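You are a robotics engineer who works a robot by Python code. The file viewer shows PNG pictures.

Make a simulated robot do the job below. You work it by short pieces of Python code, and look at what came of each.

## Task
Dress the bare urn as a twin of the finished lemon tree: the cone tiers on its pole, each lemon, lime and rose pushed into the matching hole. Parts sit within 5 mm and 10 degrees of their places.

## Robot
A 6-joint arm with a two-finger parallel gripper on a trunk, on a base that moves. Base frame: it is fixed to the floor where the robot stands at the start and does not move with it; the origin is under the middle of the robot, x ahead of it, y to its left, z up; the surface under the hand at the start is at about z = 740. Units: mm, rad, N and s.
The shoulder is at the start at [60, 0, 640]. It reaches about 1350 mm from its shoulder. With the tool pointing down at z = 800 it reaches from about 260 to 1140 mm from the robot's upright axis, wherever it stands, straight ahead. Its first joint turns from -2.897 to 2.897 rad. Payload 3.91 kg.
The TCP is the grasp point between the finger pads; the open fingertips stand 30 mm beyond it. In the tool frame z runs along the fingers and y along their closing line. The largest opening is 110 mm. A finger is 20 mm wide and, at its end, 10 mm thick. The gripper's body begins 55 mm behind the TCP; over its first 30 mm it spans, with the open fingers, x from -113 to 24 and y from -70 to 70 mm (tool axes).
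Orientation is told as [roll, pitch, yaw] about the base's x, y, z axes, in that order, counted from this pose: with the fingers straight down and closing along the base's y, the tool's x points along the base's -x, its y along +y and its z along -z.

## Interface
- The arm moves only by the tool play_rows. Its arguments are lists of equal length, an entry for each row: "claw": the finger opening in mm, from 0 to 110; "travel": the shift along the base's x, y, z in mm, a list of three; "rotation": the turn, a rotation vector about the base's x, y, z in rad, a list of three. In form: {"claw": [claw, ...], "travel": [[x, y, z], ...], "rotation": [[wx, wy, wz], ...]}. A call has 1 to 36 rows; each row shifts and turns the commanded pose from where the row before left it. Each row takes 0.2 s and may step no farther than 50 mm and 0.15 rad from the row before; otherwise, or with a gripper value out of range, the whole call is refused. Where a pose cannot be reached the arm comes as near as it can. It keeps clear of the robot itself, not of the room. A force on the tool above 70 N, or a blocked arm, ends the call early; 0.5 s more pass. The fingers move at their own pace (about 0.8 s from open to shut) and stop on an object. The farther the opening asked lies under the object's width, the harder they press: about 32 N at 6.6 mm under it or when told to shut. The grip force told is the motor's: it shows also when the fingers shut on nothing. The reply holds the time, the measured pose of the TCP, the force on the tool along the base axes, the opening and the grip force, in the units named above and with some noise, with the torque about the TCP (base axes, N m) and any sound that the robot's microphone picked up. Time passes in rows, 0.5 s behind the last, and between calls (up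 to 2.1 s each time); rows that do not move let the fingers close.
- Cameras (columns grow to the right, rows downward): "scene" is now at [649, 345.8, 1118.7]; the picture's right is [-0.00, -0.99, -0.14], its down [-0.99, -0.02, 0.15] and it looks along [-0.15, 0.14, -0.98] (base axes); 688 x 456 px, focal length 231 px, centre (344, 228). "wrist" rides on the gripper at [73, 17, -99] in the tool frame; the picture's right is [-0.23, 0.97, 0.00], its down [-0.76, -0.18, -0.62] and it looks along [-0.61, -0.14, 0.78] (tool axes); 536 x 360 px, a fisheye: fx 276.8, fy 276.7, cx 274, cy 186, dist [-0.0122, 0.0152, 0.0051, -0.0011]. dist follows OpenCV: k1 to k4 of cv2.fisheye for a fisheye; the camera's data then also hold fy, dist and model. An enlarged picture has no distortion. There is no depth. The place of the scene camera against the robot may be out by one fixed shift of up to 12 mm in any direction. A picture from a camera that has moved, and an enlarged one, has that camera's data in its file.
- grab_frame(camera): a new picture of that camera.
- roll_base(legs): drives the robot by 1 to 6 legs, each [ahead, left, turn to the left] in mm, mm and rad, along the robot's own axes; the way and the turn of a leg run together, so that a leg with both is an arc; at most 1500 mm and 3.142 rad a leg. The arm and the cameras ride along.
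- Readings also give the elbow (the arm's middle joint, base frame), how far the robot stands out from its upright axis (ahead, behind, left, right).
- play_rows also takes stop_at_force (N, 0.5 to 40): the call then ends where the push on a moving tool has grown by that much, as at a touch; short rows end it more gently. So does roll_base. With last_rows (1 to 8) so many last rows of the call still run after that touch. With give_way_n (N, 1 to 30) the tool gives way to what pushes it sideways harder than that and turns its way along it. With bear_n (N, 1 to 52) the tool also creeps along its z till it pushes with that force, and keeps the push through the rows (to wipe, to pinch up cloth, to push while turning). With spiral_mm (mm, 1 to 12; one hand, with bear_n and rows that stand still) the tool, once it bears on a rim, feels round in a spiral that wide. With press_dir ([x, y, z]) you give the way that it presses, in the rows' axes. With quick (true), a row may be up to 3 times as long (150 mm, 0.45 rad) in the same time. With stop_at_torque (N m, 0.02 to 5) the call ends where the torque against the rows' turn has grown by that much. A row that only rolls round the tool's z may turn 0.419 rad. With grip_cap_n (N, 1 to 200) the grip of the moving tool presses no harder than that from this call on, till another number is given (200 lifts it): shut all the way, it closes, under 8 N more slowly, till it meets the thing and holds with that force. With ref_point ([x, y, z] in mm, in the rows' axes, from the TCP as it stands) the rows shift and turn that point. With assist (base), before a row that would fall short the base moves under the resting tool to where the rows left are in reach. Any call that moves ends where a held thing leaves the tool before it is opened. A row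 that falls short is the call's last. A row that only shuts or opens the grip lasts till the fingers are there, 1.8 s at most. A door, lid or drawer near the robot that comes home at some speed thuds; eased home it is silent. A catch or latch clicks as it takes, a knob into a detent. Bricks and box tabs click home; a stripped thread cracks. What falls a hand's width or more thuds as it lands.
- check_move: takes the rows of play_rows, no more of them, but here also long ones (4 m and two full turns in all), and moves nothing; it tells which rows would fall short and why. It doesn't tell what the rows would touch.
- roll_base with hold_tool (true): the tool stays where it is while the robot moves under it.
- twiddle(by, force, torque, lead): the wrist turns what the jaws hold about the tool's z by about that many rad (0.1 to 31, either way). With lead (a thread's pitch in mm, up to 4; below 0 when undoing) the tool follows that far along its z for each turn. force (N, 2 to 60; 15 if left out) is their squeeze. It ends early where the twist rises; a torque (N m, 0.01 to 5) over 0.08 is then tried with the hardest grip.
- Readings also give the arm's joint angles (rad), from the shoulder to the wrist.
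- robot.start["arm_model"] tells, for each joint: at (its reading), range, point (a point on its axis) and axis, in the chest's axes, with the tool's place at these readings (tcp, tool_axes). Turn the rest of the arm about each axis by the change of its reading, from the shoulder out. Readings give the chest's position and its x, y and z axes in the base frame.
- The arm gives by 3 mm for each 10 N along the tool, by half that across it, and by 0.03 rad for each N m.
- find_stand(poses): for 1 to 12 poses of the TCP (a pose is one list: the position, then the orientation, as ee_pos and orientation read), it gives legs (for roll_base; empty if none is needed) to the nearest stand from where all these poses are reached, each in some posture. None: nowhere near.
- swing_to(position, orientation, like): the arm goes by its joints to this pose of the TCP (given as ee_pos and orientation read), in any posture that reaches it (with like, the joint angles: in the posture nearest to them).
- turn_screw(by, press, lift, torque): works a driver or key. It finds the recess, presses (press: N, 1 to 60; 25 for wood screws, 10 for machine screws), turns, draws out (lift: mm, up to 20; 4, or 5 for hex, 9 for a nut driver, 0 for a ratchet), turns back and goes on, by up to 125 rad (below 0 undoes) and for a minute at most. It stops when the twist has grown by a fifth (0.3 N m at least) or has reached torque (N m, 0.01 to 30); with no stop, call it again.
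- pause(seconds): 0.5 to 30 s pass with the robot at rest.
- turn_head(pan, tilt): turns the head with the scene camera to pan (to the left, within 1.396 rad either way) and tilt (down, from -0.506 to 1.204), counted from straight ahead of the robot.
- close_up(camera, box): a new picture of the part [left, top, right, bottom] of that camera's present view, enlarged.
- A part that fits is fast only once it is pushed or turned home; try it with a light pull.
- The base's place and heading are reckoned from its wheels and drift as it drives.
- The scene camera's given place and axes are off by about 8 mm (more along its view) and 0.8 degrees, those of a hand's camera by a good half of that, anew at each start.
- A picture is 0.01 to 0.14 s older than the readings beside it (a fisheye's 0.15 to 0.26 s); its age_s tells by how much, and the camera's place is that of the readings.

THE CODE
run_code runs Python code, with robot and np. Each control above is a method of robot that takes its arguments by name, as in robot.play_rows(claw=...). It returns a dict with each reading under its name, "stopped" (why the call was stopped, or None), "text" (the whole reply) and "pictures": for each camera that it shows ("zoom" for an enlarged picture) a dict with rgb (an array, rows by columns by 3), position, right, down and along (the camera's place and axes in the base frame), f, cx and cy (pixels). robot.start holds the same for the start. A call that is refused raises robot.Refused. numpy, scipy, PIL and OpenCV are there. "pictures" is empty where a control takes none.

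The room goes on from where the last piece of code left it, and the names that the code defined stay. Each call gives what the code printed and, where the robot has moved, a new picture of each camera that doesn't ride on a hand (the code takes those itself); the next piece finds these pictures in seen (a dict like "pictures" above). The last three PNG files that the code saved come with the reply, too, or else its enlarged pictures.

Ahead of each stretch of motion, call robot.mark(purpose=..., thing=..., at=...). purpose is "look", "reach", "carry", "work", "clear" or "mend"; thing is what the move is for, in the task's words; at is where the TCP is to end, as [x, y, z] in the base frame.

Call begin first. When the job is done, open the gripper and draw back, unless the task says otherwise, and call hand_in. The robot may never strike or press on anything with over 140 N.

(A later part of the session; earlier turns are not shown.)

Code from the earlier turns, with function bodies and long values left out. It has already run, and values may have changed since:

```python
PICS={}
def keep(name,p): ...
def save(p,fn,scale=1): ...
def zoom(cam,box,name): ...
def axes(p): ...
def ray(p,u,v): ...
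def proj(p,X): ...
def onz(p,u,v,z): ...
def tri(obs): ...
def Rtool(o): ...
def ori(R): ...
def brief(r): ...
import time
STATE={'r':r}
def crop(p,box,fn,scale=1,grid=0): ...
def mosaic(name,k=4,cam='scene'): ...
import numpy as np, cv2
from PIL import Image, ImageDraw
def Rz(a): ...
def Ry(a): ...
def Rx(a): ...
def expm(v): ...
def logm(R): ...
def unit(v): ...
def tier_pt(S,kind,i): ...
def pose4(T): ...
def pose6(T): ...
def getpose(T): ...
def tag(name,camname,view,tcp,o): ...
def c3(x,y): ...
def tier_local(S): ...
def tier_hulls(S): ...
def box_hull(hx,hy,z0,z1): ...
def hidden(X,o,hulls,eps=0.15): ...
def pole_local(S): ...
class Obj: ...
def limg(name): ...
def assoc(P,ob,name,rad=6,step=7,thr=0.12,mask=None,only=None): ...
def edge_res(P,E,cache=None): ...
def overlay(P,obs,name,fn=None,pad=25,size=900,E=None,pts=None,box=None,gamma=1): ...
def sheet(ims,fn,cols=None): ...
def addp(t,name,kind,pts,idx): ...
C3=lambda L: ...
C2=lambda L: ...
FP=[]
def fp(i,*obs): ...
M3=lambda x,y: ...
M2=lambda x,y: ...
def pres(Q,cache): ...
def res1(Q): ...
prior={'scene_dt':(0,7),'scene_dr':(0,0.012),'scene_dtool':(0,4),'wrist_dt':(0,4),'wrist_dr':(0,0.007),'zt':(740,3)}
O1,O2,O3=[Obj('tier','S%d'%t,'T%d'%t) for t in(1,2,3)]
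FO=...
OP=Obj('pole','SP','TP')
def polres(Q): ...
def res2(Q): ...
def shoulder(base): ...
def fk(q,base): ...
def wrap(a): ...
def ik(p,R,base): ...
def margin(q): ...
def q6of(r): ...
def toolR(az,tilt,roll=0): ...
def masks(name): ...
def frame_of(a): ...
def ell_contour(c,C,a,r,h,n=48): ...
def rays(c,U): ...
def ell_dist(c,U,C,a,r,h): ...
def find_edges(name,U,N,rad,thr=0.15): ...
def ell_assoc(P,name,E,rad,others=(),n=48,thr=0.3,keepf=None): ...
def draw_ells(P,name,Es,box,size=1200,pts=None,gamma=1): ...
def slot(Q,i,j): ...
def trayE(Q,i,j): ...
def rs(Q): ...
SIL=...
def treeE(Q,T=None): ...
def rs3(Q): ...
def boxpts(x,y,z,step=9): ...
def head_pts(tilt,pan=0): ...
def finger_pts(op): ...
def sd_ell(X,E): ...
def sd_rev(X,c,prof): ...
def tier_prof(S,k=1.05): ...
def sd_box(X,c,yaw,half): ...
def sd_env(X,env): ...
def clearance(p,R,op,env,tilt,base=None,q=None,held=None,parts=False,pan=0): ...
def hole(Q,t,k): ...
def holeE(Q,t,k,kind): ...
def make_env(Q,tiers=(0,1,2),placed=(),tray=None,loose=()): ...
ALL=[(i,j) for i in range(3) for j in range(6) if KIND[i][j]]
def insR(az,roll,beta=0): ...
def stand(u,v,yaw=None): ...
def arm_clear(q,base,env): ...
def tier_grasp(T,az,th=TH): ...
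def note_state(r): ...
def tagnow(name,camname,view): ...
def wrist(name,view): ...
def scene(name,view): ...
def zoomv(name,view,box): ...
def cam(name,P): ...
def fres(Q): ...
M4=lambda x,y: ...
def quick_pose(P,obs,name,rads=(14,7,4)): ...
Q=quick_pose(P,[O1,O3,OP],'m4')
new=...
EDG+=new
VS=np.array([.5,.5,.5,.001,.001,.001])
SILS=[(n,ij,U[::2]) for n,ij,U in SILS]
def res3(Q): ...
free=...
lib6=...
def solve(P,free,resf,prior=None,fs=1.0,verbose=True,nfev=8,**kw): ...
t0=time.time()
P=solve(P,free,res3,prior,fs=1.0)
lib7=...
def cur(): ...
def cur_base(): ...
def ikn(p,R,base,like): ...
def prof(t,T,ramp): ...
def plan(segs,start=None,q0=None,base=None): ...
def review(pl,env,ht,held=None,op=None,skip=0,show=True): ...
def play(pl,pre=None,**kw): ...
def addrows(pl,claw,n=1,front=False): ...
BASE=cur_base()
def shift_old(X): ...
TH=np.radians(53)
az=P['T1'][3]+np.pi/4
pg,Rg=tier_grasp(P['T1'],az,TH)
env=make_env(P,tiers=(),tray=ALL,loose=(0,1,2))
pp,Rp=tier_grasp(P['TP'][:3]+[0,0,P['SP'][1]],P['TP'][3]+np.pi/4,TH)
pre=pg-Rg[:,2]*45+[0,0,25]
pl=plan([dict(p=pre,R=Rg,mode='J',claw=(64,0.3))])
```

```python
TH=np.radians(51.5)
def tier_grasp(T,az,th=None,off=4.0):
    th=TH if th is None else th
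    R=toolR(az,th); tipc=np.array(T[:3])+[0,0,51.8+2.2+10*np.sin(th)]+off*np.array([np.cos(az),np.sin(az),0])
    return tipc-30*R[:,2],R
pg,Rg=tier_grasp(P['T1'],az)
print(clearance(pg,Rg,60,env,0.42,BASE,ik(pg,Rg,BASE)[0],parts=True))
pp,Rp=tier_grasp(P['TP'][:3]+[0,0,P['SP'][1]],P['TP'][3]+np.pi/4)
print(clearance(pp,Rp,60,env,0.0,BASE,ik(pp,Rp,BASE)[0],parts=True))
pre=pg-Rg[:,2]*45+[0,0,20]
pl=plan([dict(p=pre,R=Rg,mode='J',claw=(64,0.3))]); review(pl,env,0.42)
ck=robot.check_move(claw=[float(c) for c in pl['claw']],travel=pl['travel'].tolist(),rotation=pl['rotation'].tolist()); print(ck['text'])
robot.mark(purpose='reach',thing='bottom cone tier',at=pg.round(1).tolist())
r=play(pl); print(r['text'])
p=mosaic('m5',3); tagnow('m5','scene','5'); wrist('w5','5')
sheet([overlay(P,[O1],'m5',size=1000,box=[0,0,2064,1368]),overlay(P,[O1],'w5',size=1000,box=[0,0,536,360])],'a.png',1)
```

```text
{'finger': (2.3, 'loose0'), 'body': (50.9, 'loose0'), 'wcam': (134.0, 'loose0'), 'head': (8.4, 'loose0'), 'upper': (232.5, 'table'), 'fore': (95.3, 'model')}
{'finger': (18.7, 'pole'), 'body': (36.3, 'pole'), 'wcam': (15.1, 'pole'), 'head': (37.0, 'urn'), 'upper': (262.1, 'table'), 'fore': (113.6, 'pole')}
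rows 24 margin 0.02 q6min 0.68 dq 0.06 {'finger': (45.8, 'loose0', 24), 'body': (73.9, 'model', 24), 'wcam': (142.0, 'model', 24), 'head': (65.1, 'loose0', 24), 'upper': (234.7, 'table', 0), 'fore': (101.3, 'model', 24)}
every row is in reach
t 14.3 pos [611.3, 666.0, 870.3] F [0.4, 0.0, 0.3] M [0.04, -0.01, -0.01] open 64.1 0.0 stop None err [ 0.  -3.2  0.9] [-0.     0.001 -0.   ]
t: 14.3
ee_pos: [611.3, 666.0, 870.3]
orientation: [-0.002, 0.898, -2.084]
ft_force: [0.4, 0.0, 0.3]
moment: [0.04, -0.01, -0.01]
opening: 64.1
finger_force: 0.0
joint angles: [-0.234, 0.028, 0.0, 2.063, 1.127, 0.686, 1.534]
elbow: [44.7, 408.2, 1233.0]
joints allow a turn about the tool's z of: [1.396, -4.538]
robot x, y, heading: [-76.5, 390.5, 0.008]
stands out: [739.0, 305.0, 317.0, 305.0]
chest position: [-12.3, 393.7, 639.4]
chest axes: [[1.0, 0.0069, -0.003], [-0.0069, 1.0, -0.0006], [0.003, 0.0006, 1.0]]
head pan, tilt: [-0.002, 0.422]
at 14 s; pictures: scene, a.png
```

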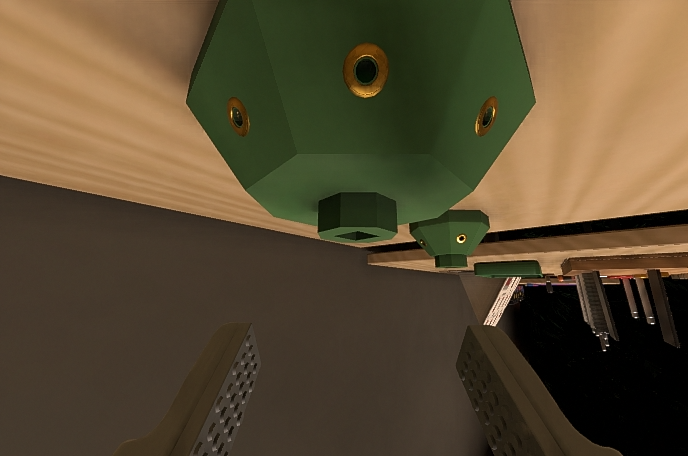

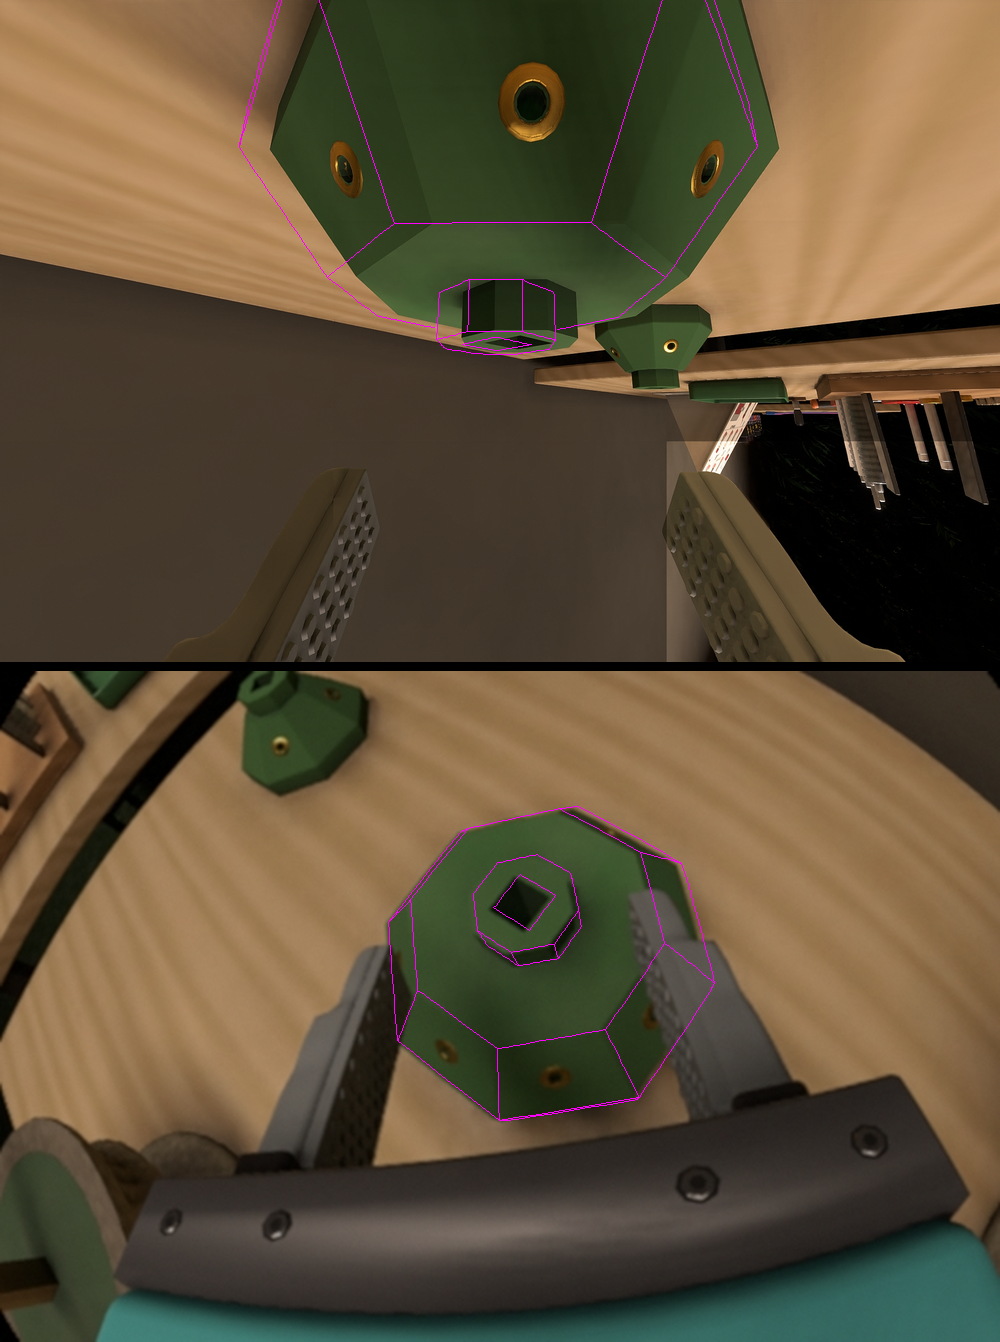

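```python
def cam(name,P):
    p=PICS[name]; R=np.stack([p['right'],p['down'],p['along']],1); pos=np.array(p['position'],float)
    k=p['cam']
    pos=pos+R@P[k+'_dt']
    if k=='scene': pos=pos+p['Rt']@P['scene_dtool']+P['scene_dw']
    R=R@expm(P[k+'_dr'])
    v='v_'+p['view']
    if v in P:
        dR=expm(P[v][3:]); pos=p['tcp']+dR@(pos-p['tcp'])+P[v][:3]; R=dR@R
    if p.get('old'):
        dR=Rz(P['old'][3]); pos=dR@(pos-[500,500,0])+[500,500,0]+P['old'][:3]; R=dR@R
    q={kk:p[kk] for kk in ('f','cx','cy','fy','dist','model') if kk in p}
    q.update(position=pos,right=R[:,0],down=R[:,1],along=R[:,2])
    return q
P['scene_dw']=np.diag([-1,1,-1])@P['scene_dtool']; P['scene_dtool']=np.zeros(3); prior['scene_dw']=(0,6); prior['scene_dtool']=(0,0.5)
for n in('m5','w5'):
    p=PICS[n]; print(n,(np.array(p['position'])-p['tcp'])@p['Rt'],logm(p['Rt'].T@axes(p)).round(4))
overlay(P,[O1,O3],'m5','a.png',size=1400,box=[400,0,1700,850])
im=np.array(crop('m5',[550,920,1600,1368],None,1.4,50)).astype(float); Image.fromarray((255*(im/255)**0.6).astype(np.uint8)).save('b.png')
crop('w5',[150,90,400,260],'c.png',5,20)
```

```text
m5 [-61.688  -0.082 -15.316] [-0.33   0.333 -1.546]
w5 [ 73.242  15.094 -96.983] [-0.478 -0.602  1.723]
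at 14 s; pictures: a.png, b.png, c.png
```

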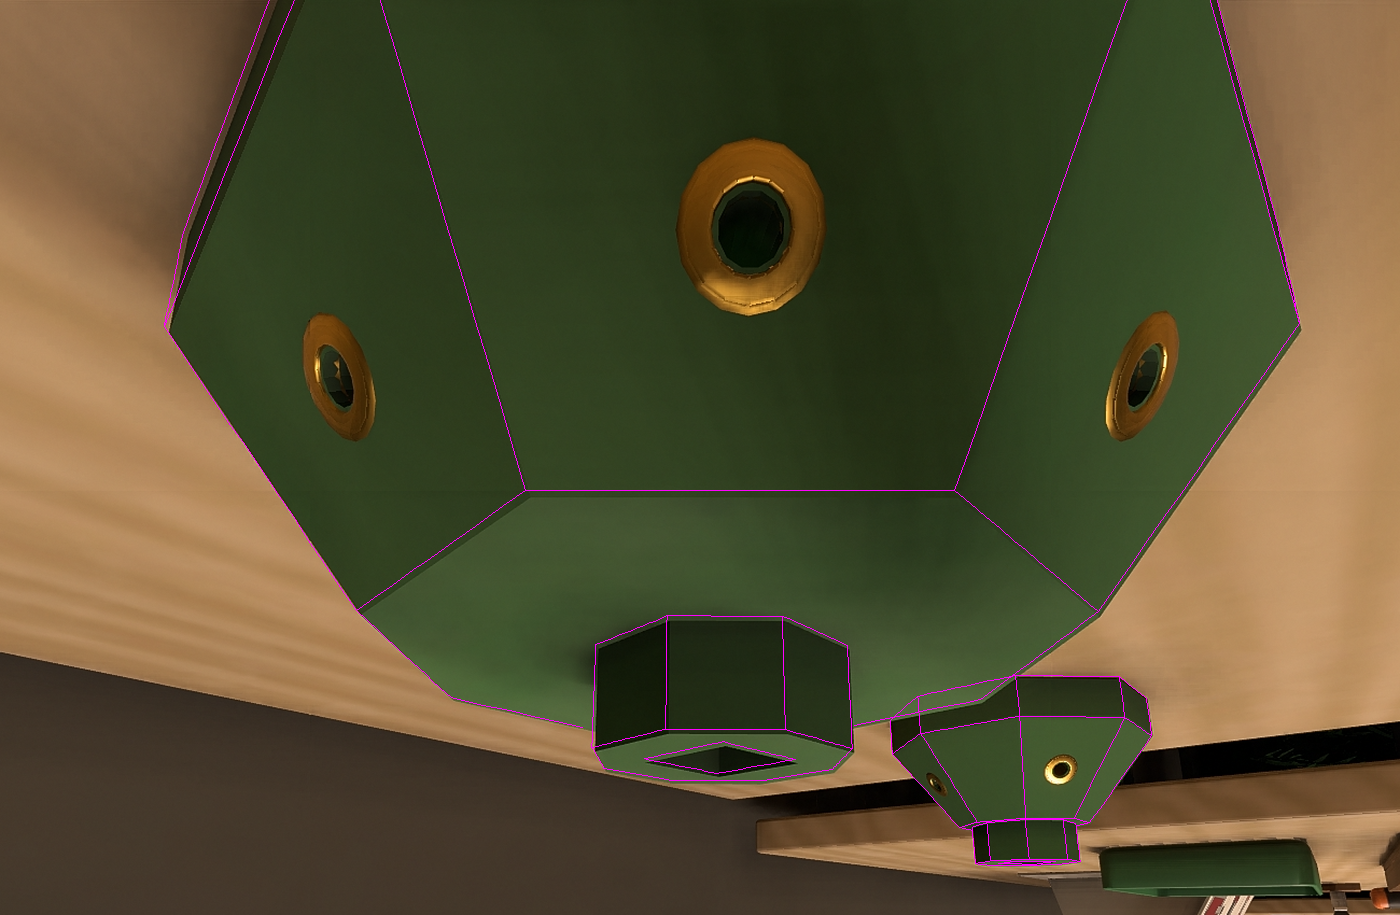

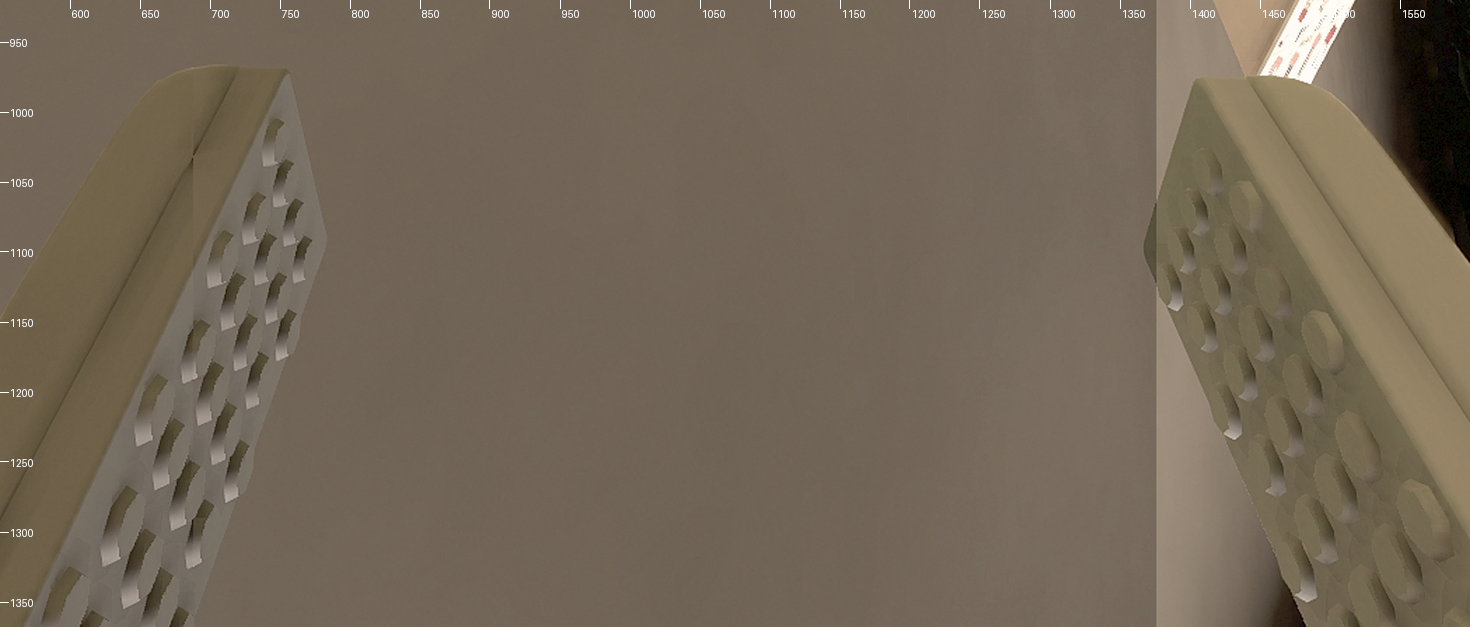

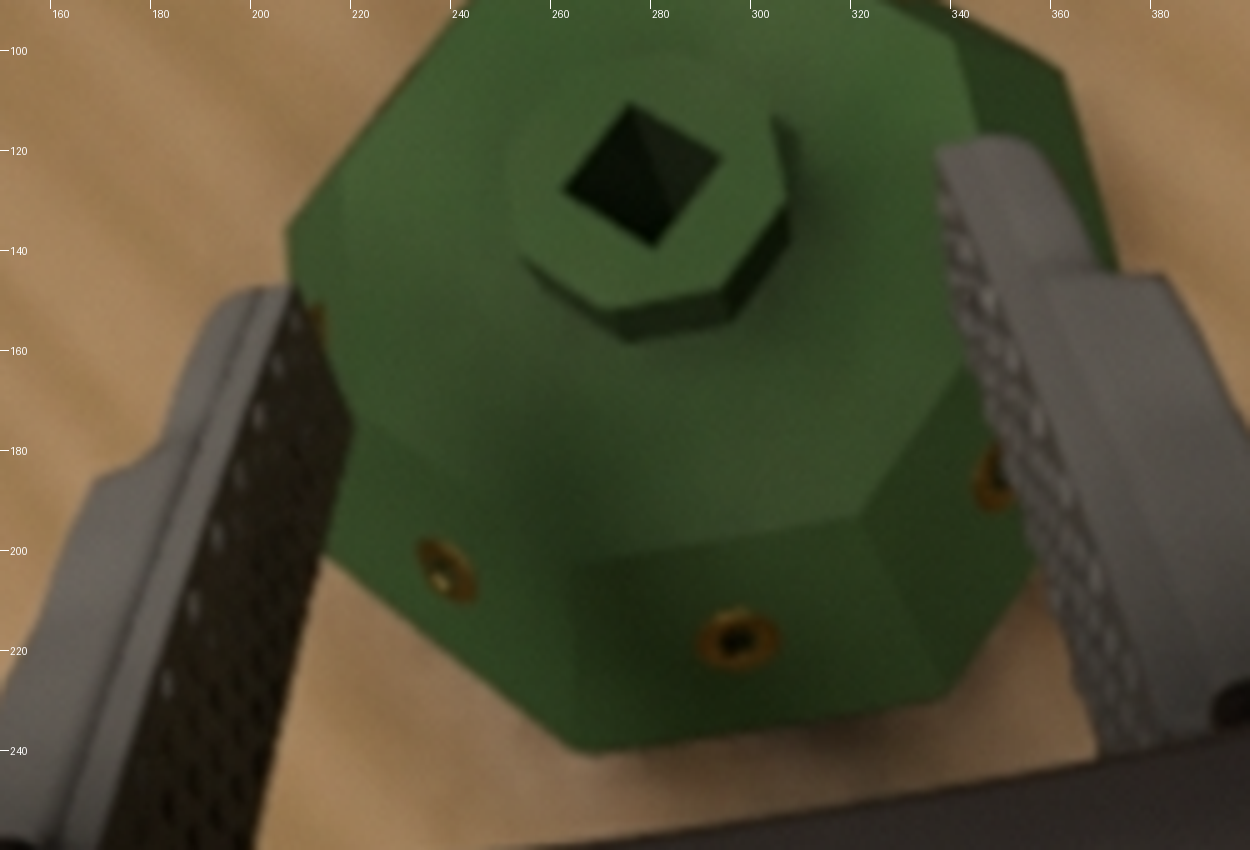

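```python
RC0=np.array([[0,1,0],[-1,0,0],[0,0,1.]])
RW0=expm([-0.478,-0.603,1.724])
for n,p in PICS.items():
    if 'view' not in p: continue
    if 'head' not in p: p['head']={'0':[0.147,0.148],'1':[-0.351,-0.298],'2':[-0.351,-0.298],'3':[-0.002,0.422]}[p['view']]
    p.setdefault('open',109.8)
def hkey(p): return 'h_%.3f_%.3f'%tuple(p['head'])
def hand(name,P):
    p=PICS[name]; pos=p['tcp']; R=p['Rt']; v='v_'+p['view']
    if v in P: pos=pos+P[v][:3]; R=expm(P[v][3:])@R
    if p.get('old'):
        dR=Rz(P['old'][3]); pos=dR@(pos-[500,500,0])+[500,500,0]+P['old'][:3]; R=dR@R
    return pos,R
def campose(kind,pos,R,head,P,hk=None):
    if kind=='wrist': return pos+R@(np.array([73,17,-99.])+RW0@P['wrist_dt']),R@RW0@expm(P['wrist_dr'])
    h=np.array(head)+(P[hk] if hk in P else 0); Rh=Rx(-h[0])@Ry(h[1])@RC0
    return pos+R@(np.array([-83.4,0,-130.5])+P['scene_dtool']+Rh@(np.array([0,-27.3,112.8])+P['scene_dt']))+P['scene_dw'],R@Rh@expm(P['scene_dr'])
def cam(name,P):
    p=PICS[name]; pos,R=campose(p['cam'],*hand(name,P),p['head'],P,hkey(p))
    q={kk:p[kk] for kk in ('f','cx','cy','fy','dist','model') if kk in p}
    q.update(position=pos,right=R[:,0],down=R[:,1],along=R[:,2])
    return q
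def fres(Q):
    out=[]
    for n,sx,sy,u,sg in FO:
        pos,R=hand(n,Q); X=pos+R@np.array([sx*Q['fing'][0],sy*(PICS[n]['open']/2+Q['fing'][1]),Q['fing'][2]])
        out.append((proj(cam(n,Q),X)[0]-u)/sg)
    return out
F5=lambda x,y:(550+x/1.4,920+y/1.4); W5=lambda x,y:(150+x/5,90+y/5)
FO=[(n,sx,sy,u,sg*0.5) for n,sx,sy,u,sg in FO[:8]]+[('m5',-1,1,F5(290,68),2),('m5',1,1,F5(328,240),2),('m5',-1,-1,F5(1195,78),2),('m5',1,-1,F5(1142,251),2),
   ('w5',1,-1,W5(296,283),0.7),('w5',-1,-1,W5(354,425),0.7),('w5',1,1,W5(934,148),0.7)]
prior['fing']=(np.array([10,0.6,30]),np.array([.5,.4,.4])); prior['scene_dtool']=(0,1.0)
VS=np.array([.7,.7,.7,.0015,.0015,.0015])
def addview(v):
    P.setdefault('v_'+v,np.zeros(6)); prior['v_'+v]=(0,VS)
for v in '012345': addview(v)
for n,p in PICS.items():
    if 'head' in p: P.setdefault(hkey(p),np.zeros(2)); prior[hkey(p)]=(0,0.0015)
Q=quick_pose(P,[O1],'m5',(10,6,4))
EDG+=[assoc(Q,O1,'m5',rad=4,step=20),assoc(Q,O3,'m5',rad=4,mask=lambda u:u[0]>1350 or u[1]>665),assoc(P,O1,'w5',rad=3,mask=lambda u:215<u[0]<335 or u[1]<112 or u[1]>215 and 230<u[0]<345),assoc(P,O3,'w5',rad=3)]
def allfree(): return ['scene_dt','scene_dr','scene_dw','scene_dtool','wrist_dt','wrist_dr','fing','zt','old','S1','S2','S3','T1','T2','T3','SP','TP','TR','lemon','lime']+[k for k in P if k[0]=='X' or k[:2] in('v_','h_')]
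P=solve(P,allfree(),res3,prior,fs=1.0)
print([(E[1],len(E[2]),np.median(np.abs(edge_res(P,E))).round(2)) for E in EDG]); print(np.array(fres(P)).round(1).tolist())
```

```text
med 0.188 n 4600 it 2
   scene_dt [0.8136, 4.4808, -6.5585] +- [1.0185, 1.1144, 1.0379]
   scene_dr [-0.0118, -0.0137, -0.0048] +- [0.0012, 0.0011, 0.0014]
   scene_dw [4.3257, -2.8824, -5.0701] +- [0.7438, 0.4546, 1.4979]
   scene_dtool [-0.2285, -0.3407, 0.1592] +- [0.8211, 0.903, 0.9558]
   wrist_dt [-0.2137, -2.7131, 7.3718] +- [0.2579, 0.358, 0.527]
   wrist_dr [-0.0008, -0.0049, -0.0015] +- [0.0012, 0.0012, 0.0014]
   fing [9.421, 0.6442, 29.9979] +- [0.1139, 0.1444, 0.3777]
   zt 740.7644 +- [0.8411]
   old [-1.7146, 0.4074, 0.3178, 0.0054] +- [0.9465, 1.0105, 0.7072, 0.0015]
   S1 [74.9642, 15.5458, 49.7811, 51.6158, 18.9742, 67.6037, 8.337, 62.1974, 33.9619] +- [0.1453, 0.1303, 0.0977, 0.1553, 0.0446, 0.1752, 0.0521, 0.2077, 0.2482]
   S2 [56.849, 15.5468, 31.3713, 52.0485, 18.7926, 67.5573, 8.3933, 44.3088, 34.0323] +- [0.1537, 0.4511, 0.1207, 0.4282, 0.1003, 0.257, 0.1186, 0.3303, 0.8613]
   S3 [48.7923, 16.3047, 23.7852, 51.8945, 18.9393, 67.8453, 8.3924, 36.2665, 34.3218] +- [0.0983, 0.091, 0.065, 0.1329, 0.0513, 0.1534, 0.0618, 0.364, 0.2907]
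   T1 [638.3411, 717.1617, 740.8465, 0.2741] +- [0.5622, 0.5664, 0.8201, 0.0017]
   T2 [863.5127, 170.2757, 740.721, 0.0285] +- [1.2227, 1.2879, 0.8887, 0.0026]
   T3 [619.367, 969.5731, 740.7382, -0.5379] +- [0.7019, 0.7644, 0.826, 0.0019]
   SP [7.8594, 109.9453, 320.9387] +- [0.034, 0.4384, 0.6719]
   TP [364.6678, 713.7326, 740.7644, 0.2291] +- [0.6708, 0.5968, 0.847, 0.0059]
   TR [570.4128, 257.9667, 0.1864, 84.9625, 74.6675] +- [0.9196, 1.0188, 0.0017, 0.1944, 0.1682]
   lemon [26.2821, 33.5912, 809.8686] +- [0.0975, 0.3096, 0.8973]
   lime [22.4539, 25.6736, 802.281] +- [0.1006, 0.4245, 0.872]
   XtrayA [602.4818, 305.3843, 769.789] +- [0.8952, 1.0051, 1.0794]
   XtrayB [687.3317, -140.5021, 769.0352] +- [1.6037, 4.6877, 5.029]
   XtrayC [358.0637, 259.0542, 770.3072] +- [1.1738, 1.2183, 1.2789]
   XtrayH [641.141, -108.5495, 770.293] +- [1.4874, 3.7332, 4.1988]
   XtipB [640.0542, 356.5242, 922.0237] +- [0.8399, 1.0069, 2.1719]
   XtipML [674.4841, 436.8116, 993.2346] +- [0.7823, 1.164, 1.7194]
   v_0 [0.1574, 0.1103, 0.7166, -0.0002, -0.0009, 0.0002] +- [0.463, 0.4577, 0.4969, 0.0009, 0.001, 0.0009]
   v_1 [-0.067, 0.004, 0.2316, -0.0001, -0.0002, -0.0001] +- [0.5565, 0.5507, 0.6031, 0.0013, 0.0013, 0.0013]
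   v_2 [0.0154, -0.3586, -0.4965, 0.0014, -0.0, -0.0003] +- [0.5368, 0.5082, 0.5611, 0.0012, 0.0011, 0.001]
   v_3 [-0.1141, 0.2463, -0.3825, 0.0003, 0.0001, 0.0002] +- [0.5161, 0.4376, 0.5348, 0.0008, 0.0008, 0.001]
   v_4 [-0.0035, -0.6994, 0.4826, -0.0013, -0.0003, -0.0013] +- [0.5566, 0.5442, 0.6158, 0.0008, 0.0009, 0.0011]
   v_5 [0.0119, 0.6974, -0.5934, 0.0008, -0.0018, 0.0009] +- [0.5565, 0.5442, 0.6226, 0.0009, 0.001, 0.0011]
   h_0.147_0.148 [-0.0013, 0.0006] +- [0.001, 0.0011]
   h_-0.351_-0.298 [0.001, -0.0002] +- [0.0012, 0.0012]
   h_-0.002_0.422 [0.001, -0.0002] +- [0.0011, 0.0011]
[('m3', 384, np.float64(0.1)), ('m3', 339, np.float64(0.19)), ('m2', 248, np.float64(0.21)), ('s1', 69, np.float64(0.19)), ('z0_tiers', 321, np.float64(0.12)), ('z0_tiers', 251, np.float64(0.19)), ('w0', 75, np.float64(0.29)), ('w0', 50, np.float64(0.31)), ('w3', 59, np.float64(0.33)), ('w3', 42, np.float64(0.36)), ('w3', 24, np.float64(0.45)), ('z3_pole', 76, np.float64(0.26)), ('z0_urn', 31, np.float64(0.4)), ('m4', 382, np.float64(0.1)), ('m4', 343, np.float64(0.2)), ('z4_pole', 79, np.float64(0.5)), ('w4', 75, np.float64(0.32)), ('w4', 53, np.float64(0.36)), ('m5', 217, np.float64(0.1)), ('m5', 230, np.float64(0.19)), ('w5', 139, np.float64(0.37)), ('w5', 58, np.float64(0.29))]
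[[-1.4, 0.1], [0.4, 1.7], [0.1, 0.2], [0.1, 1.6], [1.1, -0.6], [1.8, -1.1], [-0.5, -0.8], [-0.4, 1.4], [-0.4, 0.1], [0.1, -0.1], [0.4, -0.3], [0.4, -0.5], [1.4, -0.6], [1.8, -0.4], [0.3, 0.7]]
at 14 s; pictures: none, as the robot has not moved
```

```python
def true_now(view):
    p,R=cur(); v=P.get('v_'+view,np.zeros(6)); return p+v[:3],expm(v[3:])@R
az=P['T1'][3]+np.pi/4; pg,Rg=tier_grasp(P['T1'],az)
pl=plan([dict(p=pg,R=Rg,mode='L',v=90)],start=true_now('5')); review(pl,make_env(P,tiers=(),tray=ALL,loose=(0,1,2)),0.42)
pl=addrows(addrows(pl,64,1),28,1)
r=play(pl)
addview('6'); p=mosaic('m6',2); tagnow('m6','scene','6'); wrist('w6','6')
sheet([overlay(P,[O1],'m6',size=1000,box=[0,0,1376,912],gamma=0.7),overlay(P,[O1],'w6',size=1000,box=[0,0,536,360])],'a.png',1)
```

```text
rows 7 margin 0.50 q6min 0.62 dq 0.03 {'finger': (2.4, 'loose0', 7), 'body': (51.0, 'loose0', 7), 'wcam': (134.1, 'loose0', 7), 'head': (8.4, 'loose0', 7), 'upper': (233.1, 'table', 7), 'fore': (95.2, 'model', 6)}
t 16.4 pos [628.8, 700.9, 820.7] F [-0.7, -0.5, 0.2] M [0.06, -0.03, 0.05] open 37.8 28.8 stop None err [-0.   0.7 -0.6] [0.    0.003 0.004]
   > mean force: [0.18, 0.22, -0.11]
at 16 s; pictures: scene, a.png
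```

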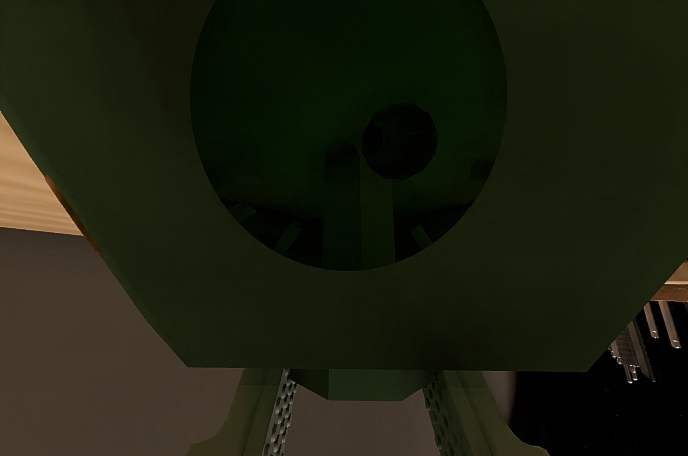

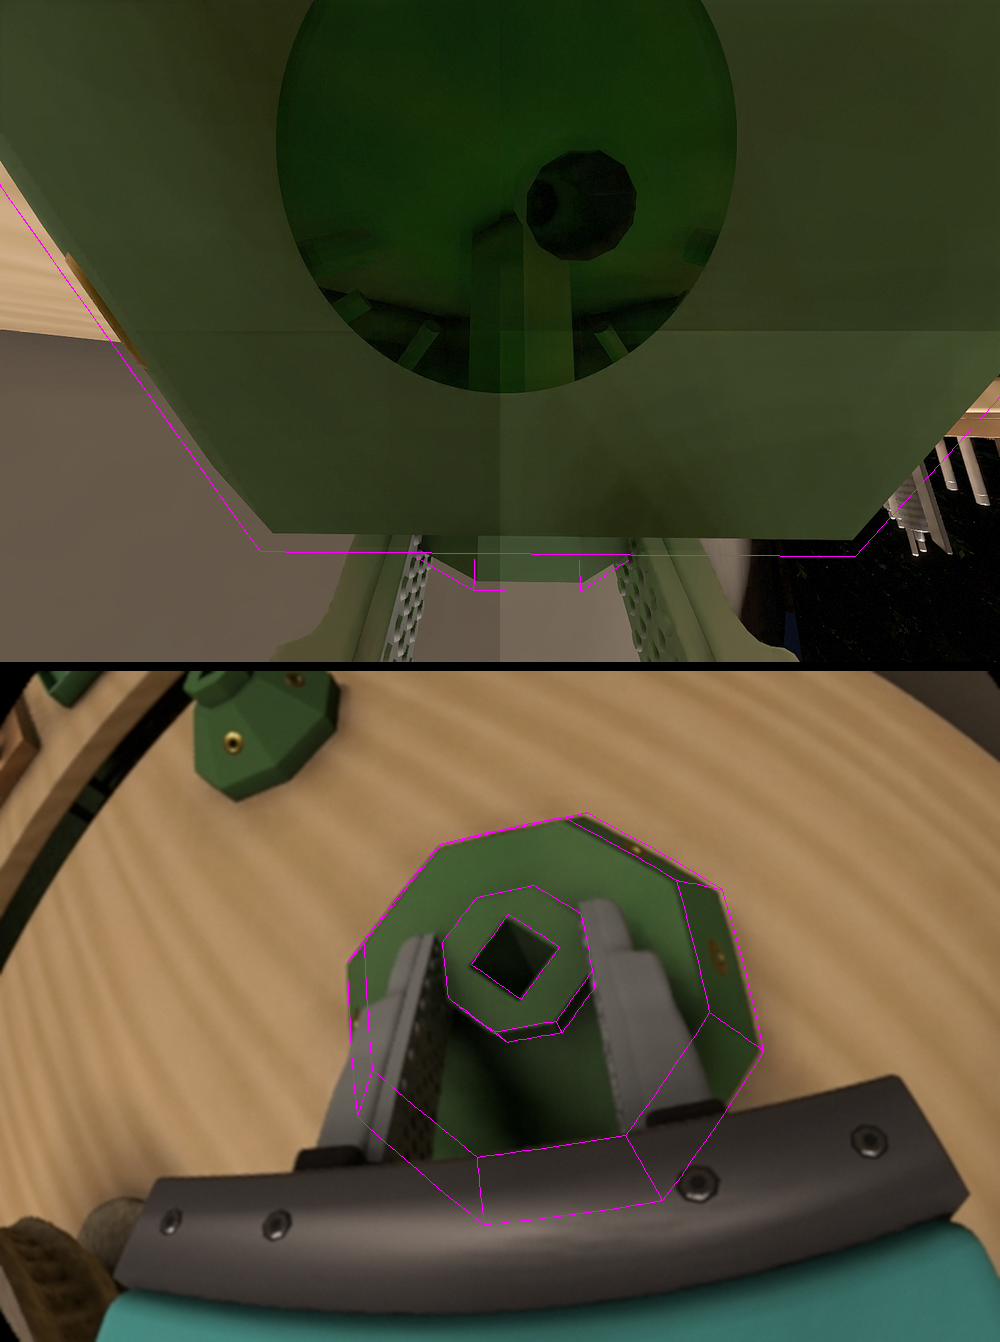

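```python
P['H1']=np.zeros(6)
pt,Rt=true_now('6'); Rw,tw=getpose(P['T1']); HELD0={1:(Rt.T@Rw,Rt.T@(tw-pt))}
def heldpose(t):
    def f(Q,pic):
        pos,R=hand(pic,Q); Rl,tl=held_local(Q,t); return R@Rl,pos+R@tl
    return f
def held_local(Q,t):
    R0,t0=HELD0[t]; H=Q['H%d'%t]; g=np.array([0,0,60.]); Rl=R0@expm(H[3:])
    return Rl,t0+R0@(g+H[:3])-Rl@g
OH1=Obj('tier','S1',None,heldpose(1))
def held_pts(t):
    A,B=tier_local(P['S%d'%t]); X=np.concatenate([A+(B-A)*a for a in(0,.25,.5,.75)]+[A[:8]*k for k in(0,.3,.6)]); Rl,tl=held_local(P,t); return X@Rl.T+tl
def hand_for_tier(t,z,k,dxy=(0,0)):
    Rl,tl=held_local(P,t); R=Rz(P['TP'][3]+k*np.pi/2)@Rl.T
    return np.array([P['TP'][0]+dxy[0],P['TP'][1]+dxy[1],z])-R@tl,R
ztop=P['TP'][2]+P['SP'][2]; print('pole top',ztop)
e1=[('t','r',P['T1'][:3],tier_prof(P['S1'],1.0))]
print([(ht,clearance(pt,Rt,38,e1,ht,parts=True)['head'][0]) for ht in(0.42,.35,.3,.2,.1,0,-.05)])
p1,R1=hand_for_tier(1,ztop+16,0); print(p1,ik(p1,R1,BASE)[0])
env=make_env(P,tiers=(),tray=ALL,loose=(1,2))
p0,R0=cur()
pl=plan([dict(p=[p0[0],p0[1],p1[2]],R=R0,mode='L',v=200),dict(p=p1,R=R1,mode='L',v=180,lap=1.3)]); review(pl,env,0.42,held=held_pts(1),op=38,skip=2)
print(np.array([p for p,R in pl['poses']]))
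```

```text
pole top 1061.7031897113511
[(0.42, 10.5), (0.35, 10.8), (0.3, 12.8), (0.2, 16.2), (0.1, 18.1), (0, 17.6), (-0.05, 17.3)]
[ 354.405  697.917 1157.557] [-0.526 -0.444  1.935  0.496  0.877  2.493]
rows 17 margin 0.50 q6min 0.62 dq 0.10 {'finger': (69.4, 'pole', 15), 'body': (85.4, 'model', 3), 'wcam': (152.6, 'model', 2), 'head': (46.8, 'table', 2), 'held': (16.0, 'pole', 13), 'upper': (235.4, 'table', 2), 'fore': (98.6, 'model', 2)}
[[ 628.8    700.9    820.7  ]
 [ 628.8    700.9    823.369]
 [ 628.8    700.9    839.296]
 [ 628.8    700.9    870.484]
 [ 628.8    700.9    906.996]
 [ 628.8    700.9    943.57 ]
 [ 628.218  700.894  980.144]
 [ 619.362  700.797 1016.718]
 [ 595.92   700.543 1053.292]
 [ 563.725  700.192 1089.866]
 [ 530.811  699.835 1125.103]
 [ 497.896  699.477 1149.189]
 [ 464.981  699.119 1157.229]
 [ 432.067  698.761 1157.557]
 [ 399.208  698.404 1157.557]
 [ 371.14   698.099 1157.557]
 [ 356.807  697.943 1157.557]
 [ 354.405  697.917 1157.557]]
at 16 s; pictures: none, as the robot has not moved
```

```python
robot.mark(purpose='carry',thing='bottom cone tier',at=[354.4,697.9,931.0])
r=play(pl)
r=note_state(robot.turn_head(pan=0.0,tilt=0.0)); print(r['text'])
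def newview(v):
    addview(v); r=STATE['r']; k='h_%.3f_%.3f'%tuple(r['head pan, tilt']); P.setdefault(k,np.zeros(2)); prior[k]=(0,0.0015)
newview('7'); p=mosaic('m7',3); tagnow('m7','scene','7'); wrist('w7','7')
sheet([overlay(P,[OH1,OP],'m7',size=1200,box=[0,0,2064,1368],gamma=0.7),overlay(P,[OH1],'w7',size=1000,box=[0,0,536,360])],'a.png',1)
```

```text
t 20.9 pos [354.4, 699.7, 1157.9] F [0.1, -0.4, -3.7] M [-0.05, -0.01, -0.01] open 37.9 30.2 stop None err [-0.   1.8  0.3] [-0.004 -0.    -0.006]
t: 22.2
ee_pos: [354.4, 699.7, 1157.9]
orientation: [-0.001, 0.895, -2.13]
ft_force: [-1.0, -0.5, -2.5]
moment: [-0.05, 0.01, 0.01]
opening: 37.9
finger_force: 29.8
joint angles: [-0.538, -0.443, 0.0, 1.932, 0.476, 0.871, 2.517]
elbow: [-197.9, 282.3, 1195.6]
robot x, y, heading: [-76.5, 390.5, 0.008]
stands out: [470.0, 305.0, 344.0, 305.0]
chest position: [-11.5, 392.7, 639.6]
chest axes: [[1.0, 0.0069, -0.001], [-0.0069, 1.0, -0.0001], [0.001, 0.0001, 1.0]]
head pan, tilt: [-0.002, 0.002]
at 22 s; pictures: scene, a.png
```

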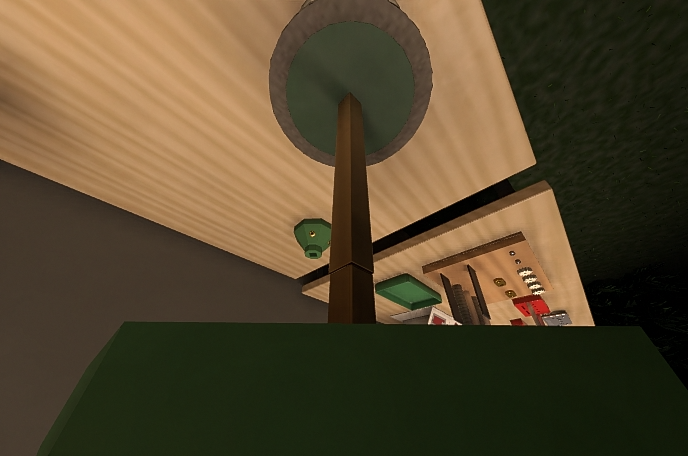

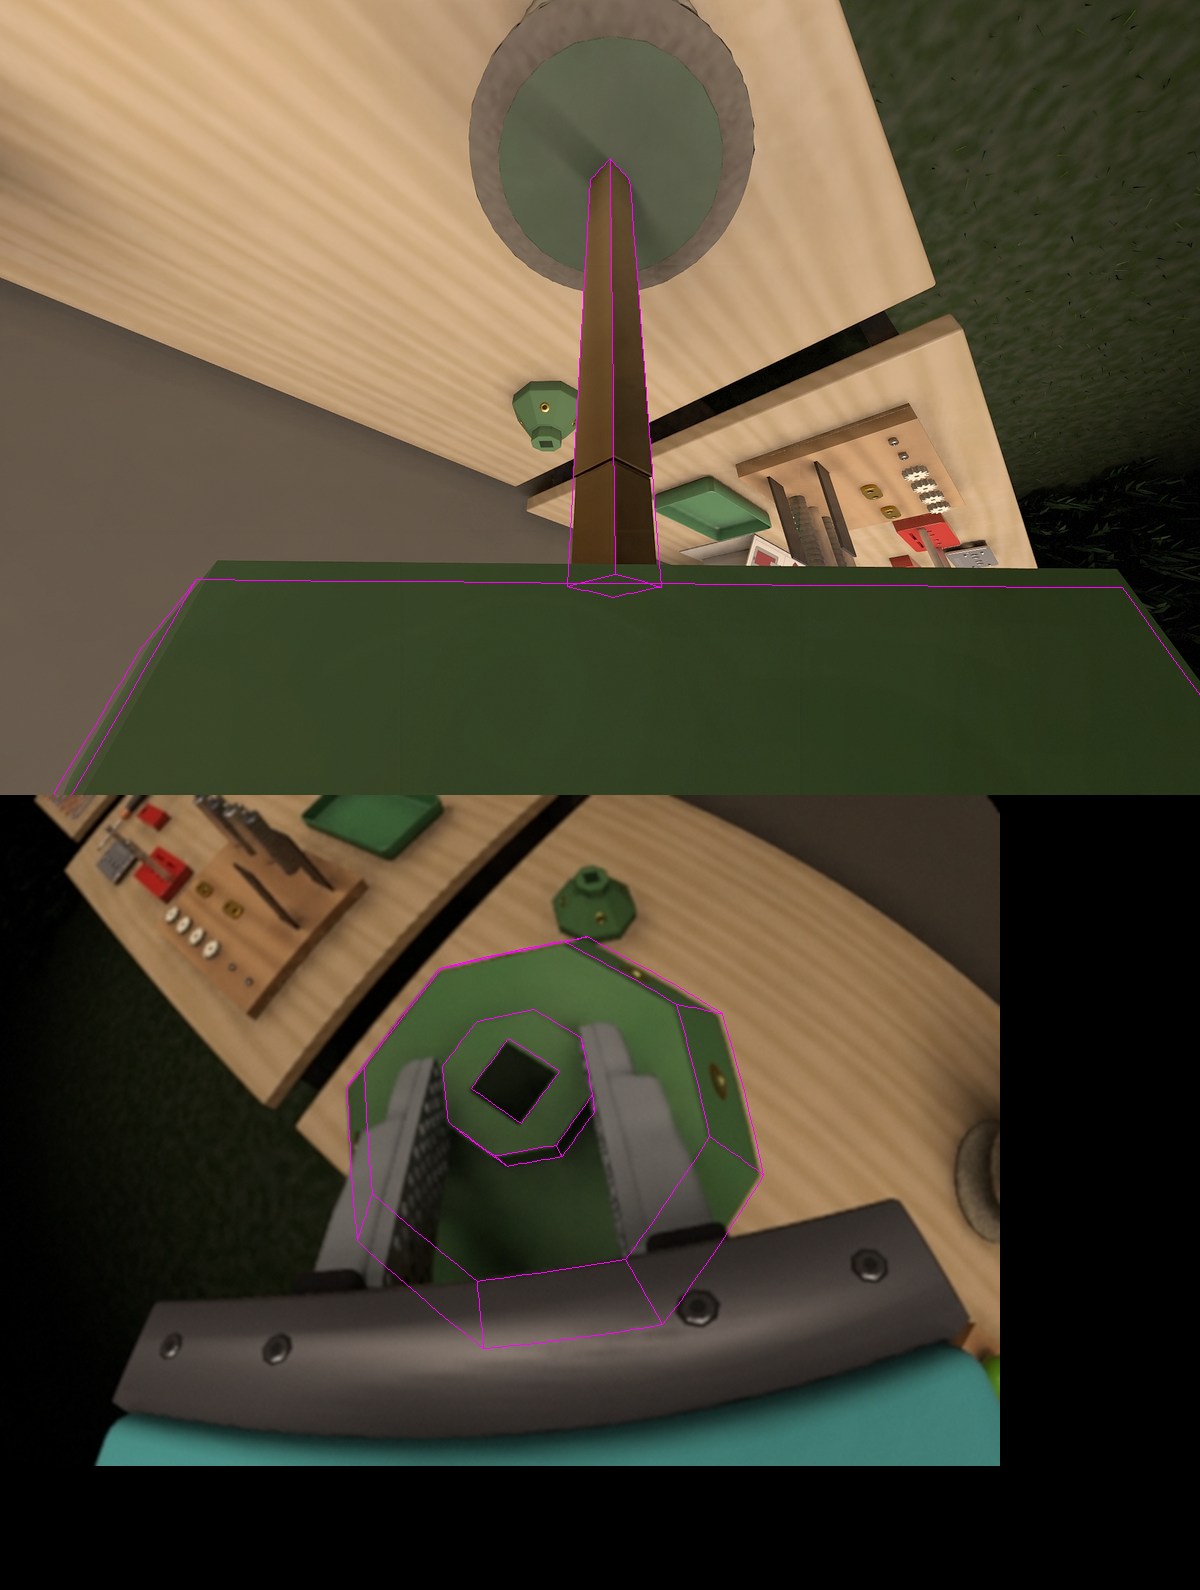

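```python
prior['H1']=(0,np.array([1,1,1,.01,.01,.01]))
def fit_held(P,t,ob,names,masks={},rads=(30,12,5)):
    Q=dict(P)
    for rad in rads:
        Es=[assoc(Q,ob,n,rad=rad if n[0]!='w' else 2.5,step=20 if n[0]!='w' else 6,mask=masks.get(n),thr=0.08) for n in names]
        Q=solve(Q,['H%d'%t],lambda q:[edge_res(q,E)*(0.3 if E[1][0]!='w' else 1) for E in Es],prior,verbose=False,fs=max(1,rad/6))
    return Q,Es
# wrist picture: keep off the fingers and the palm
def wmask_for(name,op):
    c=cam(name,P); pos,R=hand(name,P); M=np.zeros((360,536),np.uint8); F=finger_pts(op); n=len(F)//2
    for half in (F[:n],F[n:]):
        for part in (half[half[:,2]>7],half[half[:,2]<=7]*[1.15,1,1]):
            cv2.fillConvexPoly(M,cv2.convexHull(proj(c,part@R.T+pos).astype(np.int32)),1)
    cv2.fillConvexPoly(M,np.array([[60,262],[90,258],[480,210],[536,260],[536,360],[40,360]],np.int32),1)
    M=cv2.dilate(M,np.ones((7,7),np.uint8)); return lambda u:not M[int(u[1]),int(u[0])]
Q,Es=fit_held(P,1,OH1,['m7','w7'],{'w7':wmask_for('w7',38)}); P['H1']=Q['H1']; print(P['H1'])
EDG+=Es+[assoc(P,OP,'m7',rad=5,step=20,mask=lambda u:u[1]<770),assoc(P,O3,'m7',rad=4,mask=lambda u:u[0]<975),assoc(P,O3,'w7',rad=3,mask=lambda u:u[1]<72),assoc(P,O3,'w6',rad=3)]
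P=solve(P,allfree()+['H1'],res3,prior,fs=1.0,verbose=('scene_dt','scene_dr','scene_dw','wrist_dt','H1','TP','SP','v_7','v_5','v_6','zt','S1'))
print([(E[1],len(E[2]),np.median(np.abs(edge_res(P,E))).round(2)) for E in EDG[-6:]])
def tier_vs_pole(name,ob):
    R,t=ob.Rt(P,name); print('bore bottom - pole',(t-[P['TP'][0],P['TP'][1],P['TP'][2]+P['SP'][2]]).round(2),'rot deg',np.degrees(logm(R@Rz(-P['TP'][3]))).round(2))
tier_vs_pole('m7',OH1)
sheet([overlay(P,[OH1,OP],'m7',size=900,box=[800,200,1300,1100],gamma=0.7),overlay(P,[OH1],'w7',size=900,box=[170,60,420,290])],'a.png',2)
```

```text
[-0.752  0.145 -1.09   0.001  0.002  0.018]
med 0.194 n 5078 it 1
   scene_dt [1.0832, 4.8458, -7.1557] +- [0.9454, 0.6046, 0.6716]
   scene_dr [-0.0117, -0.0141, -0.0049] +- [0.0011, 0.001, 0.0012]
   scene_dw [4.7079, -2.6883, -5.8497] +- [0.5122, 0.3183, 1.0245]
   wrist_dt [0.1459, -2.6725, 7.0653] +- [0.23, 0.3218, 0.4652]
   zt 740.4129 +- [0.6881]
   S1 [74.9804, 15.5324, 49.7982, 51.6325, 18.9795, 67.619, 8.3233, 62.2086, 33.9689] +- [0.122, 0.127, 0.0824, 0.1415, 0.0394, 0.1562, 0.0495, 0.197, 0.2443]
   SP [7.8729, 110.1938, 321.1106] +- [0.0277, 0.4132, 0.5885]
   TP [364.5558, 713.5601, 740.4129, 0.2324] +- [0.4844, 0.4838, 0.6953, 0.0043]
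   v_5 [-0.0772, 0.7677, -0.926, 0.0007, -0.0015, 0.002] +- [0.4353, 0.4508, 0.5044, 0.0008, 0.0009, 0.0009]
   v_6 [0.494, 0.4694, 0.625, 0.0008, -0.0001, -0.0006] +- [0.5127, 0.6289, 0.5837, 0.0014, 0.0015, 0.0014]
   v_7 [-0.3537, -0.4638, -0.0706, -0.001, -0.0004, -0.0019] +- [0.4771, 0.4857, 0.5995, 0.0012, 0.0011, 0.001]
   H1 [-0.5322, 0.1239, -0.9272, 0.0053, 0.0035, 0.0179] +- [0.2528, 0.2667, 0.3413, 0.0018, 0.0019, 0.0013]
[('m7', 48, np.float64(0.25)), ('w7', 178, np.float64(0.34)), ('m7', 44, np.float64(0.27)), ('m7', 116, np.float64(0.22)), ('w7', 33, np.float64(0.37)), ('w6', 59, np.float64(0.36))]
bore bottom - pole [-0.91  1.31 15.46] rot deg [-0.01  0.24  0.37]
at 22 s; pictures: a.png
```

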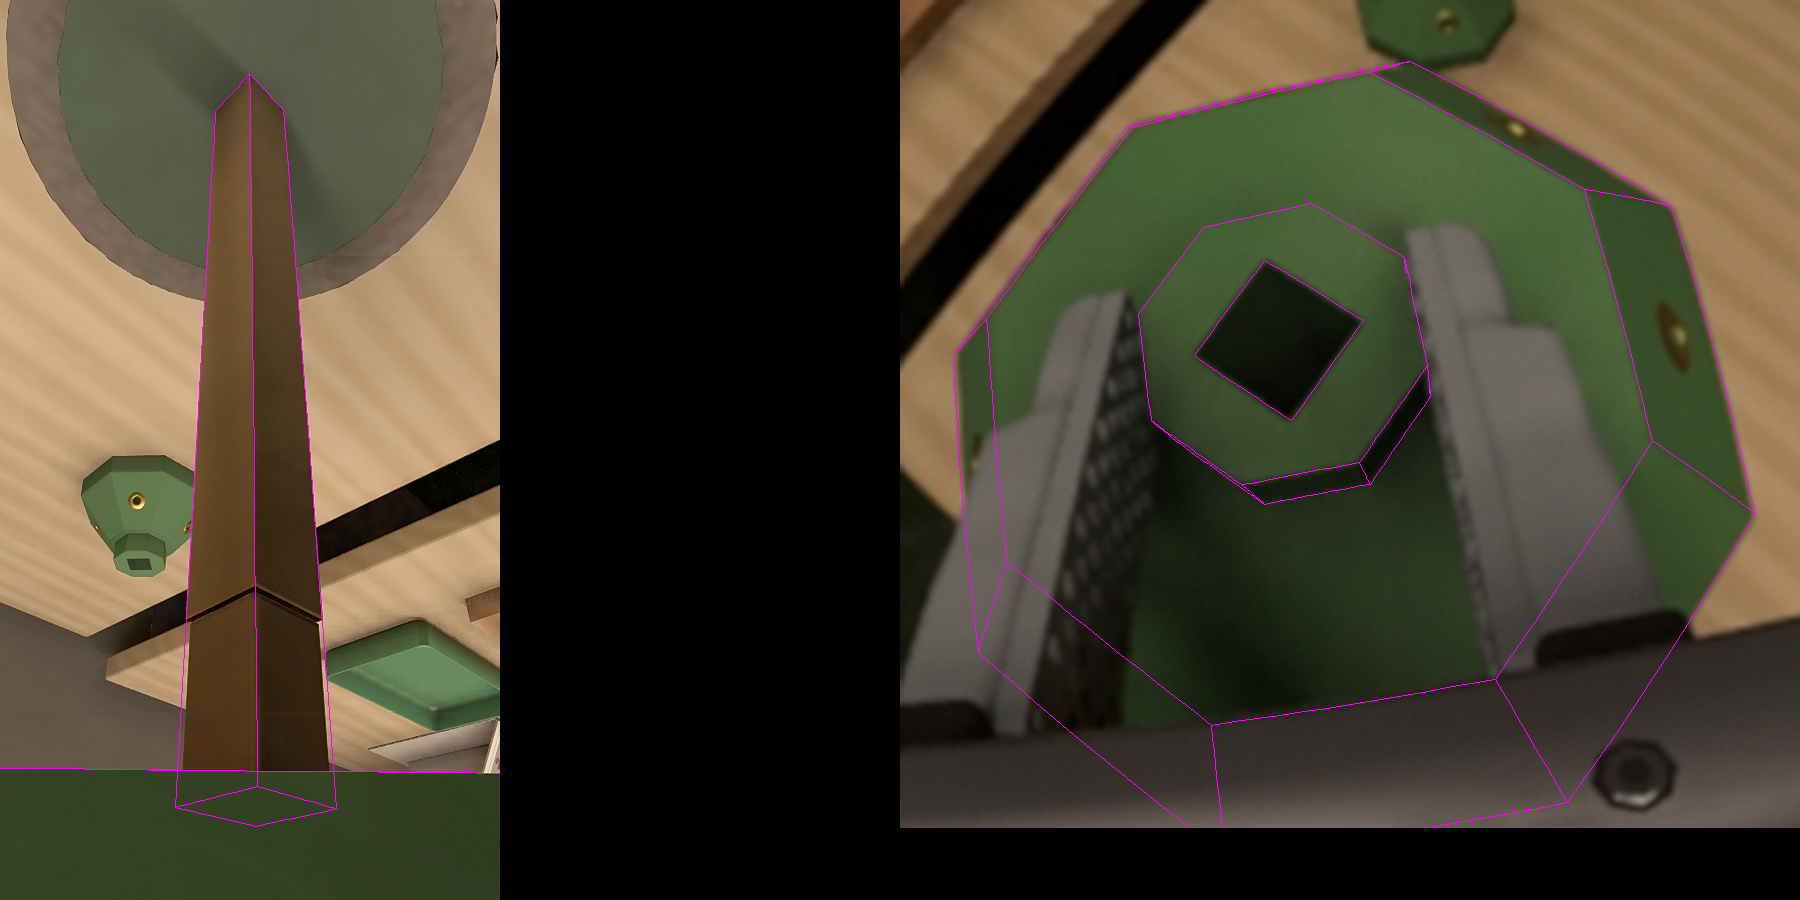

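```python
def rows_to(targets,start,claw):
    tr=[];ro=[];p,R=start
    for p1,R1 in targets: tr.append(p1-p); ro.append(logm(R1@R.T)); p,R=p1,R1
    return dict(travel=np.array(tr),rotation=np.array(ro),claw=np.full(len(tr),float(claw)),n=len(tr),poses=[start]+list(targets))
ztop=P['TP'][2]+P['SP'][2]
pl=rows_to([hand_for_tier(1,ztop+dz,0) for dz in(12,8,4,0,-4,-8,-13,-18,-23,-28,-33,-38)],true_now('7'),28)
print(pl['travel'][:2],pl['rotation'][0])
r=play(pl,stop_at_force=5)
newview('8'); p=mosaic('m8',2); tagnow('m8','scene','8'); wrist('w8','8')
tier_vs_pole('m8',OH1)
sheet([overlay(P,[OH1,OP],'m8',size=1000,box=[0,0,1376,912],gamma=0.7),overlay(P,[OH1],'w8',size=1000,box=[0,0,536,360])],'a.png',1)
```

```text
[[ 0.466 -1.256 -3.503]
 [ 0.     0.    -4.   ]] [ 0.    -0.004 -0.006]
t 25.1 pos [354.3, 697.5, 1105.0] F [-0.9, 0.6, -4.4] M [-0.05, 0.01, -0.05] open 37.9 30.1 stop None err [-0.2 -0.5  0.7] [0.001 0.005 0.008]
bore bottom - pole [ -0.72  -0.33 -37.36] rot deg [0.05 0.27 0.48]
at 25 s; pictures: scene, a.png
```

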